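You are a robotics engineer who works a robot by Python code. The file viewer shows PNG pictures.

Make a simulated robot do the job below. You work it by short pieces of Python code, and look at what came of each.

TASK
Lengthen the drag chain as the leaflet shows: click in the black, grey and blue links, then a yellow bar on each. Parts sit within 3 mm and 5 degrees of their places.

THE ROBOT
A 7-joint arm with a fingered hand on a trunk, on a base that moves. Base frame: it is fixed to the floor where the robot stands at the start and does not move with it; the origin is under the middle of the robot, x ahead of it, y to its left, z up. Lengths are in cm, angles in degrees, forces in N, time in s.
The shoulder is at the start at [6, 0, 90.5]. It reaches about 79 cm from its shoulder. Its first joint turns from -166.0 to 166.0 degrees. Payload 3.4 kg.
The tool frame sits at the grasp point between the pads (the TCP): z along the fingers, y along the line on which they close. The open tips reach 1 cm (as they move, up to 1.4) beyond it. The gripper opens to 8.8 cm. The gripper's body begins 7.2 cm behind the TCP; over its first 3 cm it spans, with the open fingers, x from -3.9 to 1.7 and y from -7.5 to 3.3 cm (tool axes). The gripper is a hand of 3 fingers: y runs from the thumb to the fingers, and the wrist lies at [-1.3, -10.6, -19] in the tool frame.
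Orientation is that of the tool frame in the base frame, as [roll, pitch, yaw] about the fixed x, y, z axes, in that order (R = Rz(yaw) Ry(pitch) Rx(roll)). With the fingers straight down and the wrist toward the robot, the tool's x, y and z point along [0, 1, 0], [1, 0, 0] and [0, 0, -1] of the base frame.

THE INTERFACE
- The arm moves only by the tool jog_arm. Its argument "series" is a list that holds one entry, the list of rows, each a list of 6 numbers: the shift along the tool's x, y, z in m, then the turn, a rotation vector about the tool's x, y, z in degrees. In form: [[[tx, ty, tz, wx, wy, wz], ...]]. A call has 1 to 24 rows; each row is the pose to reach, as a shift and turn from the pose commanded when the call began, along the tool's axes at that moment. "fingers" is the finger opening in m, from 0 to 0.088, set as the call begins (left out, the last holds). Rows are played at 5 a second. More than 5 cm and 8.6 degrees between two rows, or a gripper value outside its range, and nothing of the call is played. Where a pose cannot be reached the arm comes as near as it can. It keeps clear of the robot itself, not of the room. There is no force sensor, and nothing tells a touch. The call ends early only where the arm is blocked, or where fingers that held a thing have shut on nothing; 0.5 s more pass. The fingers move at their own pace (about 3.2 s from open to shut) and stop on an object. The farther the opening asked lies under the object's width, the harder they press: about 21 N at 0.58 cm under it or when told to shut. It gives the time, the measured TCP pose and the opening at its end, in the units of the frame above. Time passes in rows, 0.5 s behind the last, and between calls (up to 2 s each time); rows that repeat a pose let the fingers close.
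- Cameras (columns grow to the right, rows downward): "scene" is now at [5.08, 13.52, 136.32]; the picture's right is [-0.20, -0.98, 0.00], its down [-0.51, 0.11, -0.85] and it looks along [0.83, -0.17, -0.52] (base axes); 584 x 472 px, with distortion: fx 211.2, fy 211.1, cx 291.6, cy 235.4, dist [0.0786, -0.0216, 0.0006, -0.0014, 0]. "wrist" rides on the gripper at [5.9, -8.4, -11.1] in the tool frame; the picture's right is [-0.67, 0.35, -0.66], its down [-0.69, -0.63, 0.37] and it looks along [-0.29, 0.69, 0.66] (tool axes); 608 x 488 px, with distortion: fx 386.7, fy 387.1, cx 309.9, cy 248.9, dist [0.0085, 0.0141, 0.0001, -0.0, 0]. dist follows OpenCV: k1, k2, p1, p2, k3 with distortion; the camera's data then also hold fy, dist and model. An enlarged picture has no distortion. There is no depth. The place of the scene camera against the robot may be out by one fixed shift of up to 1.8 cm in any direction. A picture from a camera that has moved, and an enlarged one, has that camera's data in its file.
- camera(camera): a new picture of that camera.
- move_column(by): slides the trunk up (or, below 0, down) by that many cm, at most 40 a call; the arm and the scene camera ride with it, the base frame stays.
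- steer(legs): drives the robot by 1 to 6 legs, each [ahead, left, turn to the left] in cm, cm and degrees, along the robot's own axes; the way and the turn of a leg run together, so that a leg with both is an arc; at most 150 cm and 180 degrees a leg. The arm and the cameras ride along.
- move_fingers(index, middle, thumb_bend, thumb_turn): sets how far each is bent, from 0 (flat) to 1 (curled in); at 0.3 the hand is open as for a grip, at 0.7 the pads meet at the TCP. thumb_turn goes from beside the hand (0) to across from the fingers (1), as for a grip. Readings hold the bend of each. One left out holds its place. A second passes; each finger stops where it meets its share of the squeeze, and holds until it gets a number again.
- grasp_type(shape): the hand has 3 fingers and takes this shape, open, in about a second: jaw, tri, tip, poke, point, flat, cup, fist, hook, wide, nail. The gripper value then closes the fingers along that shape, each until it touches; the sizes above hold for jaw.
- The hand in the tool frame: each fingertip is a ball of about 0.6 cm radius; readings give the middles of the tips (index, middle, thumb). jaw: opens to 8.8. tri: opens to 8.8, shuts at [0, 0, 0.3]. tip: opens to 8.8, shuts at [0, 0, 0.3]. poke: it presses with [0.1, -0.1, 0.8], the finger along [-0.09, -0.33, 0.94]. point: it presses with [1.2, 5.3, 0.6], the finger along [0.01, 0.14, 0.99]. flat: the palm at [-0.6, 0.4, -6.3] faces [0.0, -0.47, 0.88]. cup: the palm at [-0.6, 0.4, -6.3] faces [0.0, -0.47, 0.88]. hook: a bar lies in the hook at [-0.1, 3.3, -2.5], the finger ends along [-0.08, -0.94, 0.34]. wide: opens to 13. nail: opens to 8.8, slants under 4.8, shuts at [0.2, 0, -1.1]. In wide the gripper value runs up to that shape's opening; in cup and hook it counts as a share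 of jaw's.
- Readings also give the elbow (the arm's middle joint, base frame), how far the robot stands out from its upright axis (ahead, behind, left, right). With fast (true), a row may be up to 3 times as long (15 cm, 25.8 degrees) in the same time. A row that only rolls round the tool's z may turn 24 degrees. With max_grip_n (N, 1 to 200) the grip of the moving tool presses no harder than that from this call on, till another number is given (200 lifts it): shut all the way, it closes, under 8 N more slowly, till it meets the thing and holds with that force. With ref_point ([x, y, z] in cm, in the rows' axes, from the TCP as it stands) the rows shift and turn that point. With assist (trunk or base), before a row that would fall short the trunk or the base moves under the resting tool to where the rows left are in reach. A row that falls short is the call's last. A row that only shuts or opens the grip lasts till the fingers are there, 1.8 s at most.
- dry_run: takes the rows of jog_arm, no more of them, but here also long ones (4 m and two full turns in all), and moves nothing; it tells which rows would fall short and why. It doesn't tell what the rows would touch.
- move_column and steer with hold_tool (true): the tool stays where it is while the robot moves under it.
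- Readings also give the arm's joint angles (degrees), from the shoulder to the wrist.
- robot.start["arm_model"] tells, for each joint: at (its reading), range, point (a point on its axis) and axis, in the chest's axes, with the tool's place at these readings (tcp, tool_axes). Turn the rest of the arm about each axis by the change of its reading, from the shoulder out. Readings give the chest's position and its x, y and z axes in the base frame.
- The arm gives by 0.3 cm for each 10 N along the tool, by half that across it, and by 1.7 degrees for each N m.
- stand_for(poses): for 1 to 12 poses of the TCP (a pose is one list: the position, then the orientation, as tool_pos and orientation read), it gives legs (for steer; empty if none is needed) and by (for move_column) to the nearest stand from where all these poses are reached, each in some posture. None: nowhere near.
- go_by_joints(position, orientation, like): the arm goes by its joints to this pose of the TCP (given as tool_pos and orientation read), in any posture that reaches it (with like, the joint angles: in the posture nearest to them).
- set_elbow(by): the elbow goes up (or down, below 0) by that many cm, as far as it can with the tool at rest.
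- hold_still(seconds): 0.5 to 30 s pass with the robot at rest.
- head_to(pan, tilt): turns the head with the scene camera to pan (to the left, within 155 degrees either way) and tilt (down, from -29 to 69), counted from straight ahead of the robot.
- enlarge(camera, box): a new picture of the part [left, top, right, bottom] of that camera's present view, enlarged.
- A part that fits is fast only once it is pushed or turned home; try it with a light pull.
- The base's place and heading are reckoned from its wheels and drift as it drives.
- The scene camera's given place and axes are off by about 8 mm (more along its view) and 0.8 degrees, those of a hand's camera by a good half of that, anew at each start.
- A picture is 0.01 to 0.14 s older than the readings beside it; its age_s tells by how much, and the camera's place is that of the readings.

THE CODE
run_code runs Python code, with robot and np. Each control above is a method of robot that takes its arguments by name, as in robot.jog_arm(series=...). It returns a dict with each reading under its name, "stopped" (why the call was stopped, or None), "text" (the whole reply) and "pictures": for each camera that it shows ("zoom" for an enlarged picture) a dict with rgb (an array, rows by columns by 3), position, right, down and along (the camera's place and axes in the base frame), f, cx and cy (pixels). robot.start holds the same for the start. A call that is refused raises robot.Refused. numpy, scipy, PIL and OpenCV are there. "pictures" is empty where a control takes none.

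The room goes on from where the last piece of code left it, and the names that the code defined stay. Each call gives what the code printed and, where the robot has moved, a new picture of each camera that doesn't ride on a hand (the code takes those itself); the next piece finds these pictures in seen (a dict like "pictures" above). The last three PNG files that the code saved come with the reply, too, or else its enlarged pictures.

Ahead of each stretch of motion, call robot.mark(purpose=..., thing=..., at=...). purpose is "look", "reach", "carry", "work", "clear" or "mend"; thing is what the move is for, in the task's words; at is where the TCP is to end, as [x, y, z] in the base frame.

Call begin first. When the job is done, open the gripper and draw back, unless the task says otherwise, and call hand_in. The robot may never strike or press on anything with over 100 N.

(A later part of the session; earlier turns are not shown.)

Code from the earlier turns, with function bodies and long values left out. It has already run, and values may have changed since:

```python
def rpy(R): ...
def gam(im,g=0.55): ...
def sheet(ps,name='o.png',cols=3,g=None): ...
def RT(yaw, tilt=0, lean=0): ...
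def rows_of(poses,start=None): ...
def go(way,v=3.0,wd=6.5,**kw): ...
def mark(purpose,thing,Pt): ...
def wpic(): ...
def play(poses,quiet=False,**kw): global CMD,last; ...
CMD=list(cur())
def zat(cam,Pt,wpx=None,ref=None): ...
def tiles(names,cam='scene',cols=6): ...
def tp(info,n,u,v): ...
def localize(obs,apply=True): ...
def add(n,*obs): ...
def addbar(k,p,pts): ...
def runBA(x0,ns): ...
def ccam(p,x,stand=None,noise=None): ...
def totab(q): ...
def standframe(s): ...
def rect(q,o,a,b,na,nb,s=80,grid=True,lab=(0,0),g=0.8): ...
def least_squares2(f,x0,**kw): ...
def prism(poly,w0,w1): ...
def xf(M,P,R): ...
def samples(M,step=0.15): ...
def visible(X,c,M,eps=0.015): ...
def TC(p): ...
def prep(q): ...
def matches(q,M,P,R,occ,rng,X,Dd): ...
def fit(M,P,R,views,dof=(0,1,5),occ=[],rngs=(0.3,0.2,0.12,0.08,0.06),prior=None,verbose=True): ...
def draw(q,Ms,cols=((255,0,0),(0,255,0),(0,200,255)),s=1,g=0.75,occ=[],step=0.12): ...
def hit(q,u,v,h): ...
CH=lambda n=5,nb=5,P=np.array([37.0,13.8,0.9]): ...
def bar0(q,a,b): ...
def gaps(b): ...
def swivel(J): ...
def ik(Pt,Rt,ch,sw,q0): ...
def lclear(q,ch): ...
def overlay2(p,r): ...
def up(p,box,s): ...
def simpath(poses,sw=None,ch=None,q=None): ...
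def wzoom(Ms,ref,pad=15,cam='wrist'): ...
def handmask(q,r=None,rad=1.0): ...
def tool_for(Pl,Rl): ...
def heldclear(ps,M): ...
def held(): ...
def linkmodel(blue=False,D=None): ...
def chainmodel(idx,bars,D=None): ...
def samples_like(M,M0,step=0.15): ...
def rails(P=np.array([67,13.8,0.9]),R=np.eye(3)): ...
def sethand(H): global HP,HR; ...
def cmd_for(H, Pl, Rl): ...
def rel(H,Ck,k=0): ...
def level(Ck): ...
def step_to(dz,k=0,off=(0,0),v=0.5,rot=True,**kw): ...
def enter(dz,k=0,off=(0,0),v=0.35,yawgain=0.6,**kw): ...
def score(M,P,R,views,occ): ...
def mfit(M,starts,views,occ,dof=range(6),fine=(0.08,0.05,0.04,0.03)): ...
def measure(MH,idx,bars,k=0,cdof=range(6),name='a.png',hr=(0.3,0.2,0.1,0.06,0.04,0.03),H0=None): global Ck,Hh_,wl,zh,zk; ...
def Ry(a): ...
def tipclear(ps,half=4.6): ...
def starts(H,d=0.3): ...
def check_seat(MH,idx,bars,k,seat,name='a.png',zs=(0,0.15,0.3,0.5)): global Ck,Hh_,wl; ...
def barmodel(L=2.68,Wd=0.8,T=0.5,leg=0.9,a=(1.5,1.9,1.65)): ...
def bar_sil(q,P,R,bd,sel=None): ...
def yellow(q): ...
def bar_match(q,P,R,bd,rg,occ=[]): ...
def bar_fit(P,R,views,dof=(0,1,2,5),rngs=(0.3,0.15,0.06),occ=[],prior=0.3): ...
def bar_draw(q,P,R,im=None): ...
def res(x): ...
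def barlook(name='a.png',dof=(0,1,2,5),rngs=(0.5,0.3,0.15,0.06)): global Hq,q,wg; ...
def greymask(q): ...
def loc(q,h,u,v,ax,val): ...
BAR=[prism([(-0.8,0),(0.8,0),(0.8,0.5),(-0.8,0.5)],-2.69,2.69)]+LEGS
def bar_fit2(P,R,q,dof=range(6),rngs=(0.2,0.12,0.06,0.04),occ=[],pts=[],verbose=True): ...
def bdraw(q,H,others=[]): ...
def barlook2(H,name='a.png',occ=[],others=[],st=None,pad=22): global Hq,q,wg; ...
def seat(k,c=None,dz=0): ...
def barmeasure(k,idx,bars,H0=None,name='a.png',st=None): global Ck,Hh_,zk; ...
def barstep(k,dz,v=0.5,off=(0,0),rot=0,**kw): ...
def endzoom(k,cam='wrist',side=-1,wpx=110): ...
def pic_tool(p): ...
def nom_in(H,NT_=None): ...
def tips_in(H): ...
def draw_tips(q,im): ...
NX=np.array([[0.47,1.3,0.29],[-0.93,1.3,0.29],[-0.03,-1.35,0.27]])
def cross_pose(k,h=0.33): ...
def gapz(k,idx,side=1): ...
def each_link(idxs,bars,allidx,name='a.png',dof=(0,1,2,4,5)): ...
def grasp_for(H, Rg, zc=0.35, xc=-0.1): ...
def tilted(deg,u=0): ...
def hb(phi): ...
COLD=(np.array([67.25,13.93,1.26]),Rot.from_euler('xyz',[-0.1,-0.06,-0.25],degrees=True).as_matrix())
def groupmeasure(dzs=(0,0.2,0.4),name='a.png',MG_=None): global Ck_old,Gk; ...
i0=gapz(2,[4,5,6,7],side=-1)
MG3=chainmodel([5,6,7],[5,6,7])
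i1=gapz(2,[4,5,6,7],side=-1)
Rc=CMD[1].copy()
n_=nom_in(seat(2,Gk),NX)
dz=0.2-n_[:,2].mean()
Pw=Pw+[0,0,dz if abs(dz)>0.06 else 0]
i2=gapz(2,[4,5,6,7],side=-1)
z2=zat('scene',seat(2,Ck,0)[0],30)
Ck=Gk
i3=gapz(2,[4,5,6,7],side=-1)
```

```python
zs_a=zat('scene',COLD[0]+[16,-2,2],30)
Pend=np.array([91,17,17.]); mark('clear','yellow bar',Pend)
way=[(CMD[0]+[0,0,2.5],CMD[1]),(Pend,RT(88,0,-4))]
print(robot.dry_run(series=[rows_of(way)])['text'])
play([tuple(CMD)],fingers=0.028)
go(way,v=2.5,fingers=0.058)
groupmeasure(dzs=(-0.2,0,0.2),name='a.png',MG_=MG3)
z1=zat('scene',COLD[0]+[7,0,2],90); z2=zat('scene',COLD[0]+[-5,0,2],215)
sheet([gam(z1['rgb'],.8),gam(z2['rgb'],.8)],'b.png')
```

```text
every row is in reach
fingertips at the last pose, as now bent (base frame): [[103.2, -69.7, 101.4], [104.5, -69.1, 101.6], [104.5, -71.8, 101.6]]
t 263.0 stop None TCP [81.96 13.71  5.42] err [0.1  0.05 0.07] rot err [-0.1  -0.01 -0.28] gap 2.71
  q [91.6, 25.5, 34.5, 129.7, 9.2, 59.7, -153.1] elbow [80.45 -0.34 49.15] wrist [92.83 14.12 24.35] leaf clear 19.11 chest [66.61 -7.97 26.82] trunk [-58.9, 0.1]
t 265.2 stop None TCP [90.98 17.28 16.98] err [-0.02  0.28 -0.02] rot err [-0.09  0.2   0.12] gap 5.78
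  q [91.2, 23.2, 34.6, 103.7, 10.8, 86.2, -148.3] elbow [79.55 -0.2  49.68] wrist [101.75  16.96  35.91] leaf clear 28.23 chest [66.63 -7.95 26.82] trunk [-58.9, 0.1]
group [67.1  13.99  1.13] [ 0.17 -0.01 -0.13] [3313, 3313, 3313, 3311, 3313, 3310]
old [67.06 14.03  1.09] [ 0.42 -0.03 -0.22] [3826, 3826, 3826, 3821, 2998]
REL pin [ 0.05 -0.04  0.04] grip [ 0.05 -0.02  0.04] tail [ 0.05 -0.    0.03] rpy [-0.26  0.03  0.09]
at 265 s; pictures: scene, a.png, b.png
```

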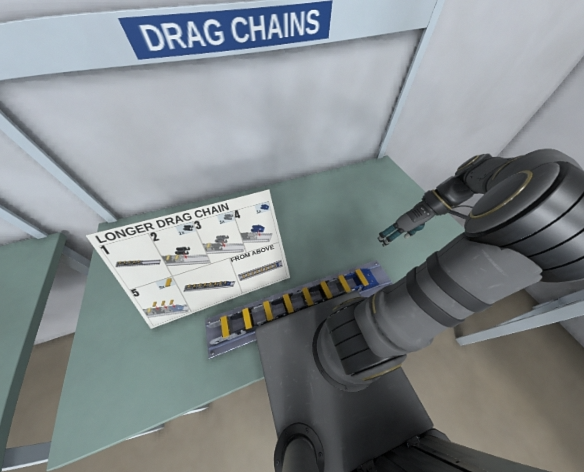

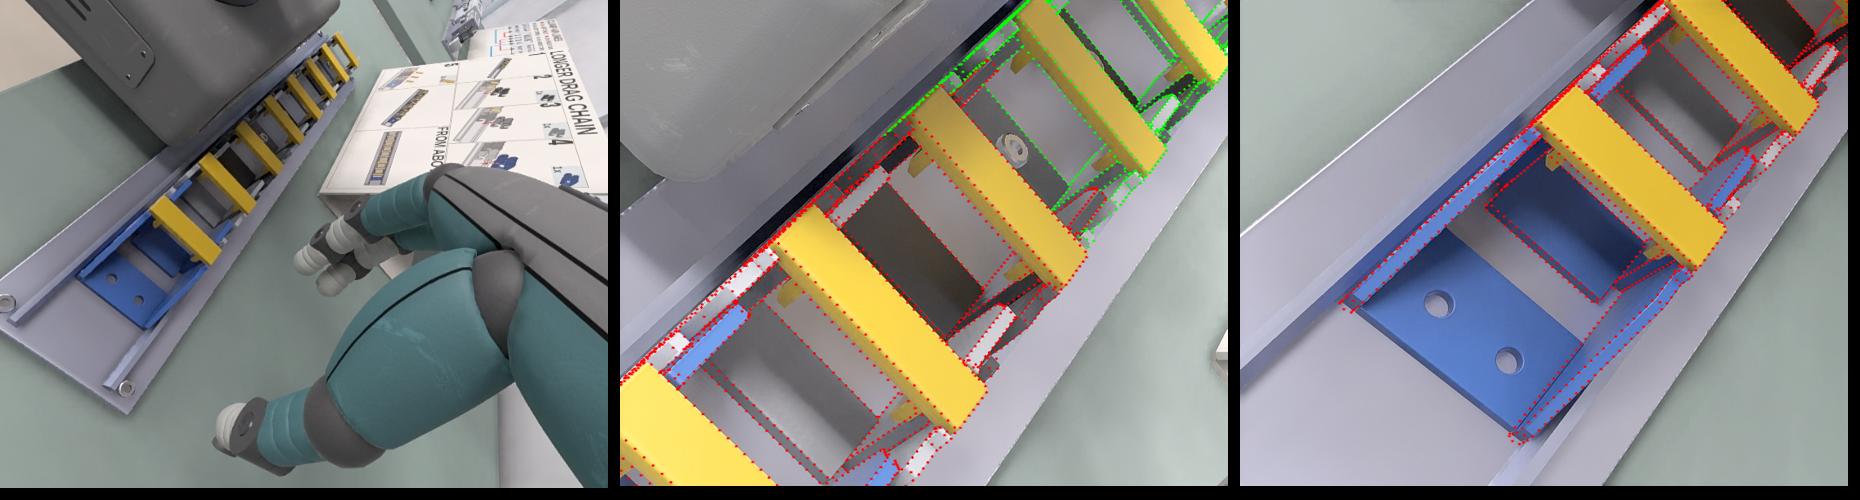

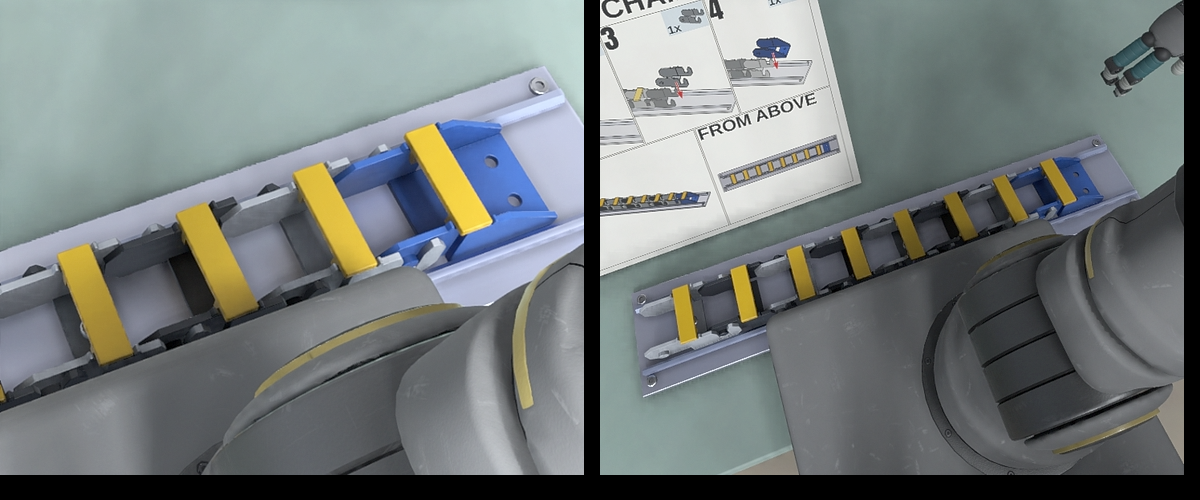

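```python
Ck=Gk; wl=wpic()
o1=each_link([5,6,7],[4,5,6,7],[3,4,5,6,7],name='c.png',dof=range(6))
ims=[]
for k in range(3):
    S=seat(k,Gk); p_=TC(wzoom([xf(BAR,*S)],wl,pad=12)); occ=xf(chainmodel([4,5,6,7],[b for b in (4,5,6,7) if b!=5+k]),*Gk)
    h=bar_fit2(S[0],S[1],p_,occ=occ,rngs=(0.15,0.1,0.06,0.04),verbose=False); print('bar',k,S[1].T@(h[0]-S[0]),rpy(S[1].T@h[1]),h[2]); ims.append(bar_draw(p_,*S))
sheet(ims,'a.png')
```

```text
5 pin [-0.03  0.03 -0.03] next pin [-0.03  0.02 -0.04] rpy [ 0.36  0.04 -0.09] score 368
6 pin [ 0.05 -0.01  0.07] next pin [ 0.05 -0.03  0.05] rpy [-0.18  0.19 -0.19] score 444
7 pin [ 0.03 -0.02  0.06] next pin [0.03 0.01 0.04] rpy [-0.25  0.21  0.25] score 483
bar 0 [-0.09  0.04 -0.09] [-0.44  0.35  1.9 ] 158.90534645918248
bar 1 [-0.05  0.02 -0.07] [-0.99  0.3   1.25] 150.65890295513495
bar 2 [-0.01  0.02 -0.02] [-1.4   0.4   1.38] 137.32830540725465
at 265 s; pictures: c.png, a.png
```

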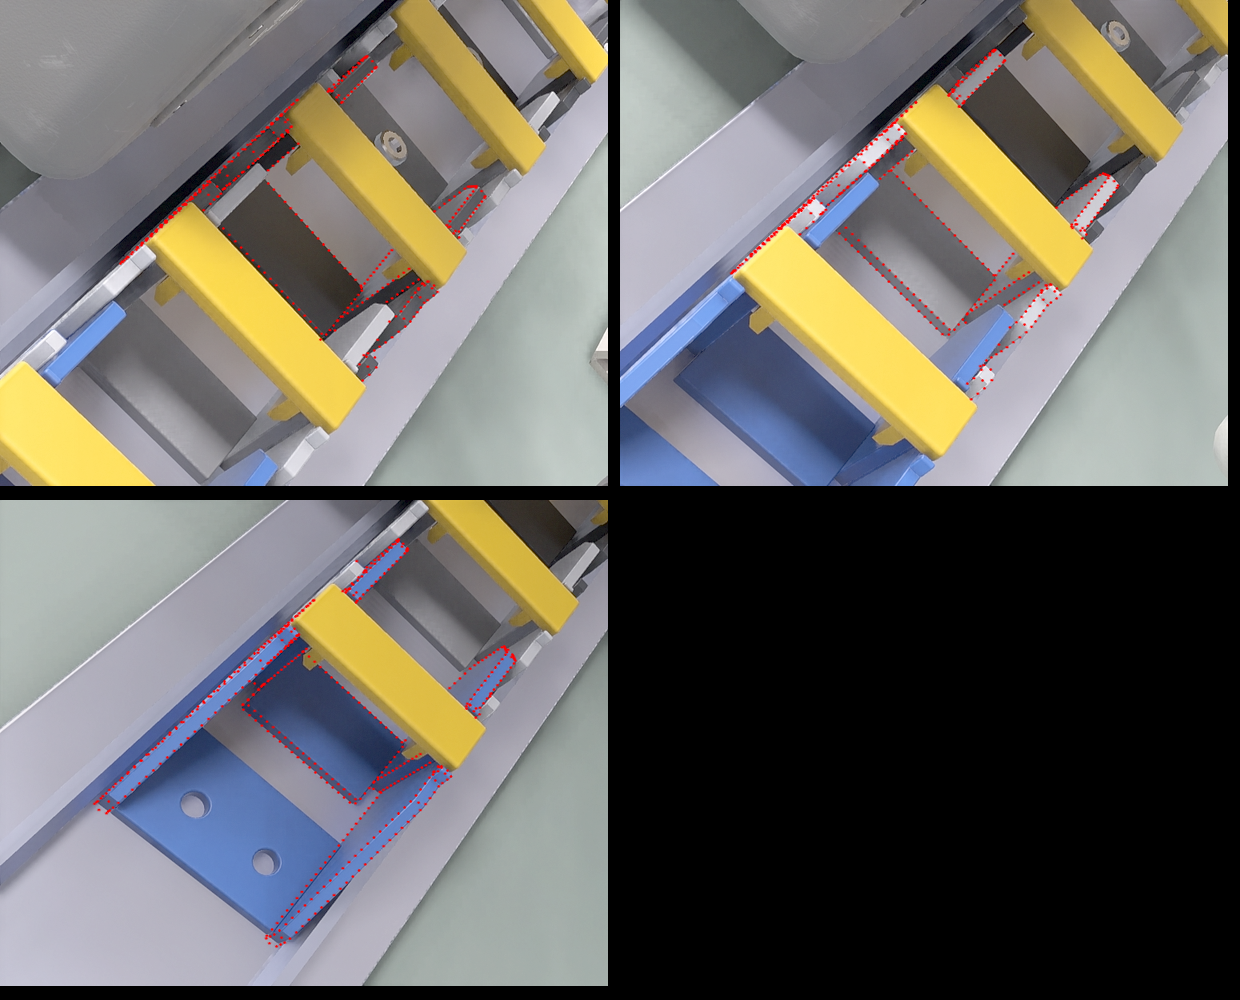

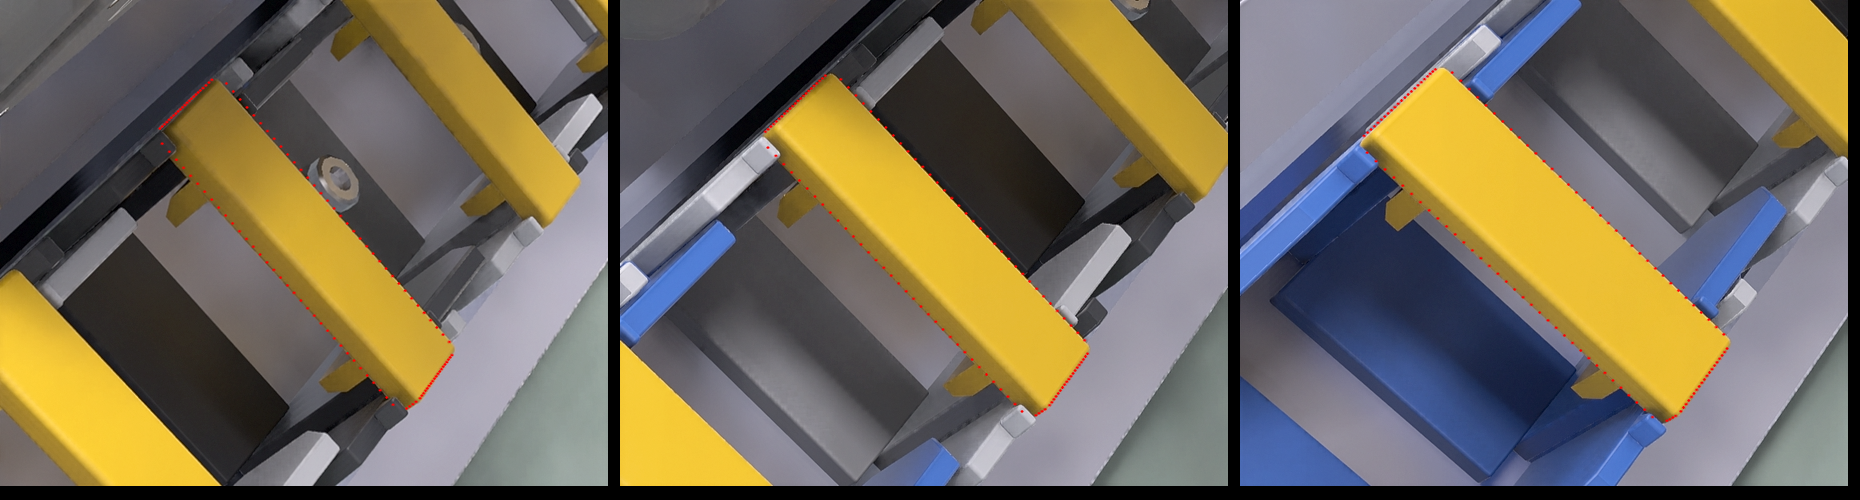

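Request:
hand_in()

```text
Handed in.
```

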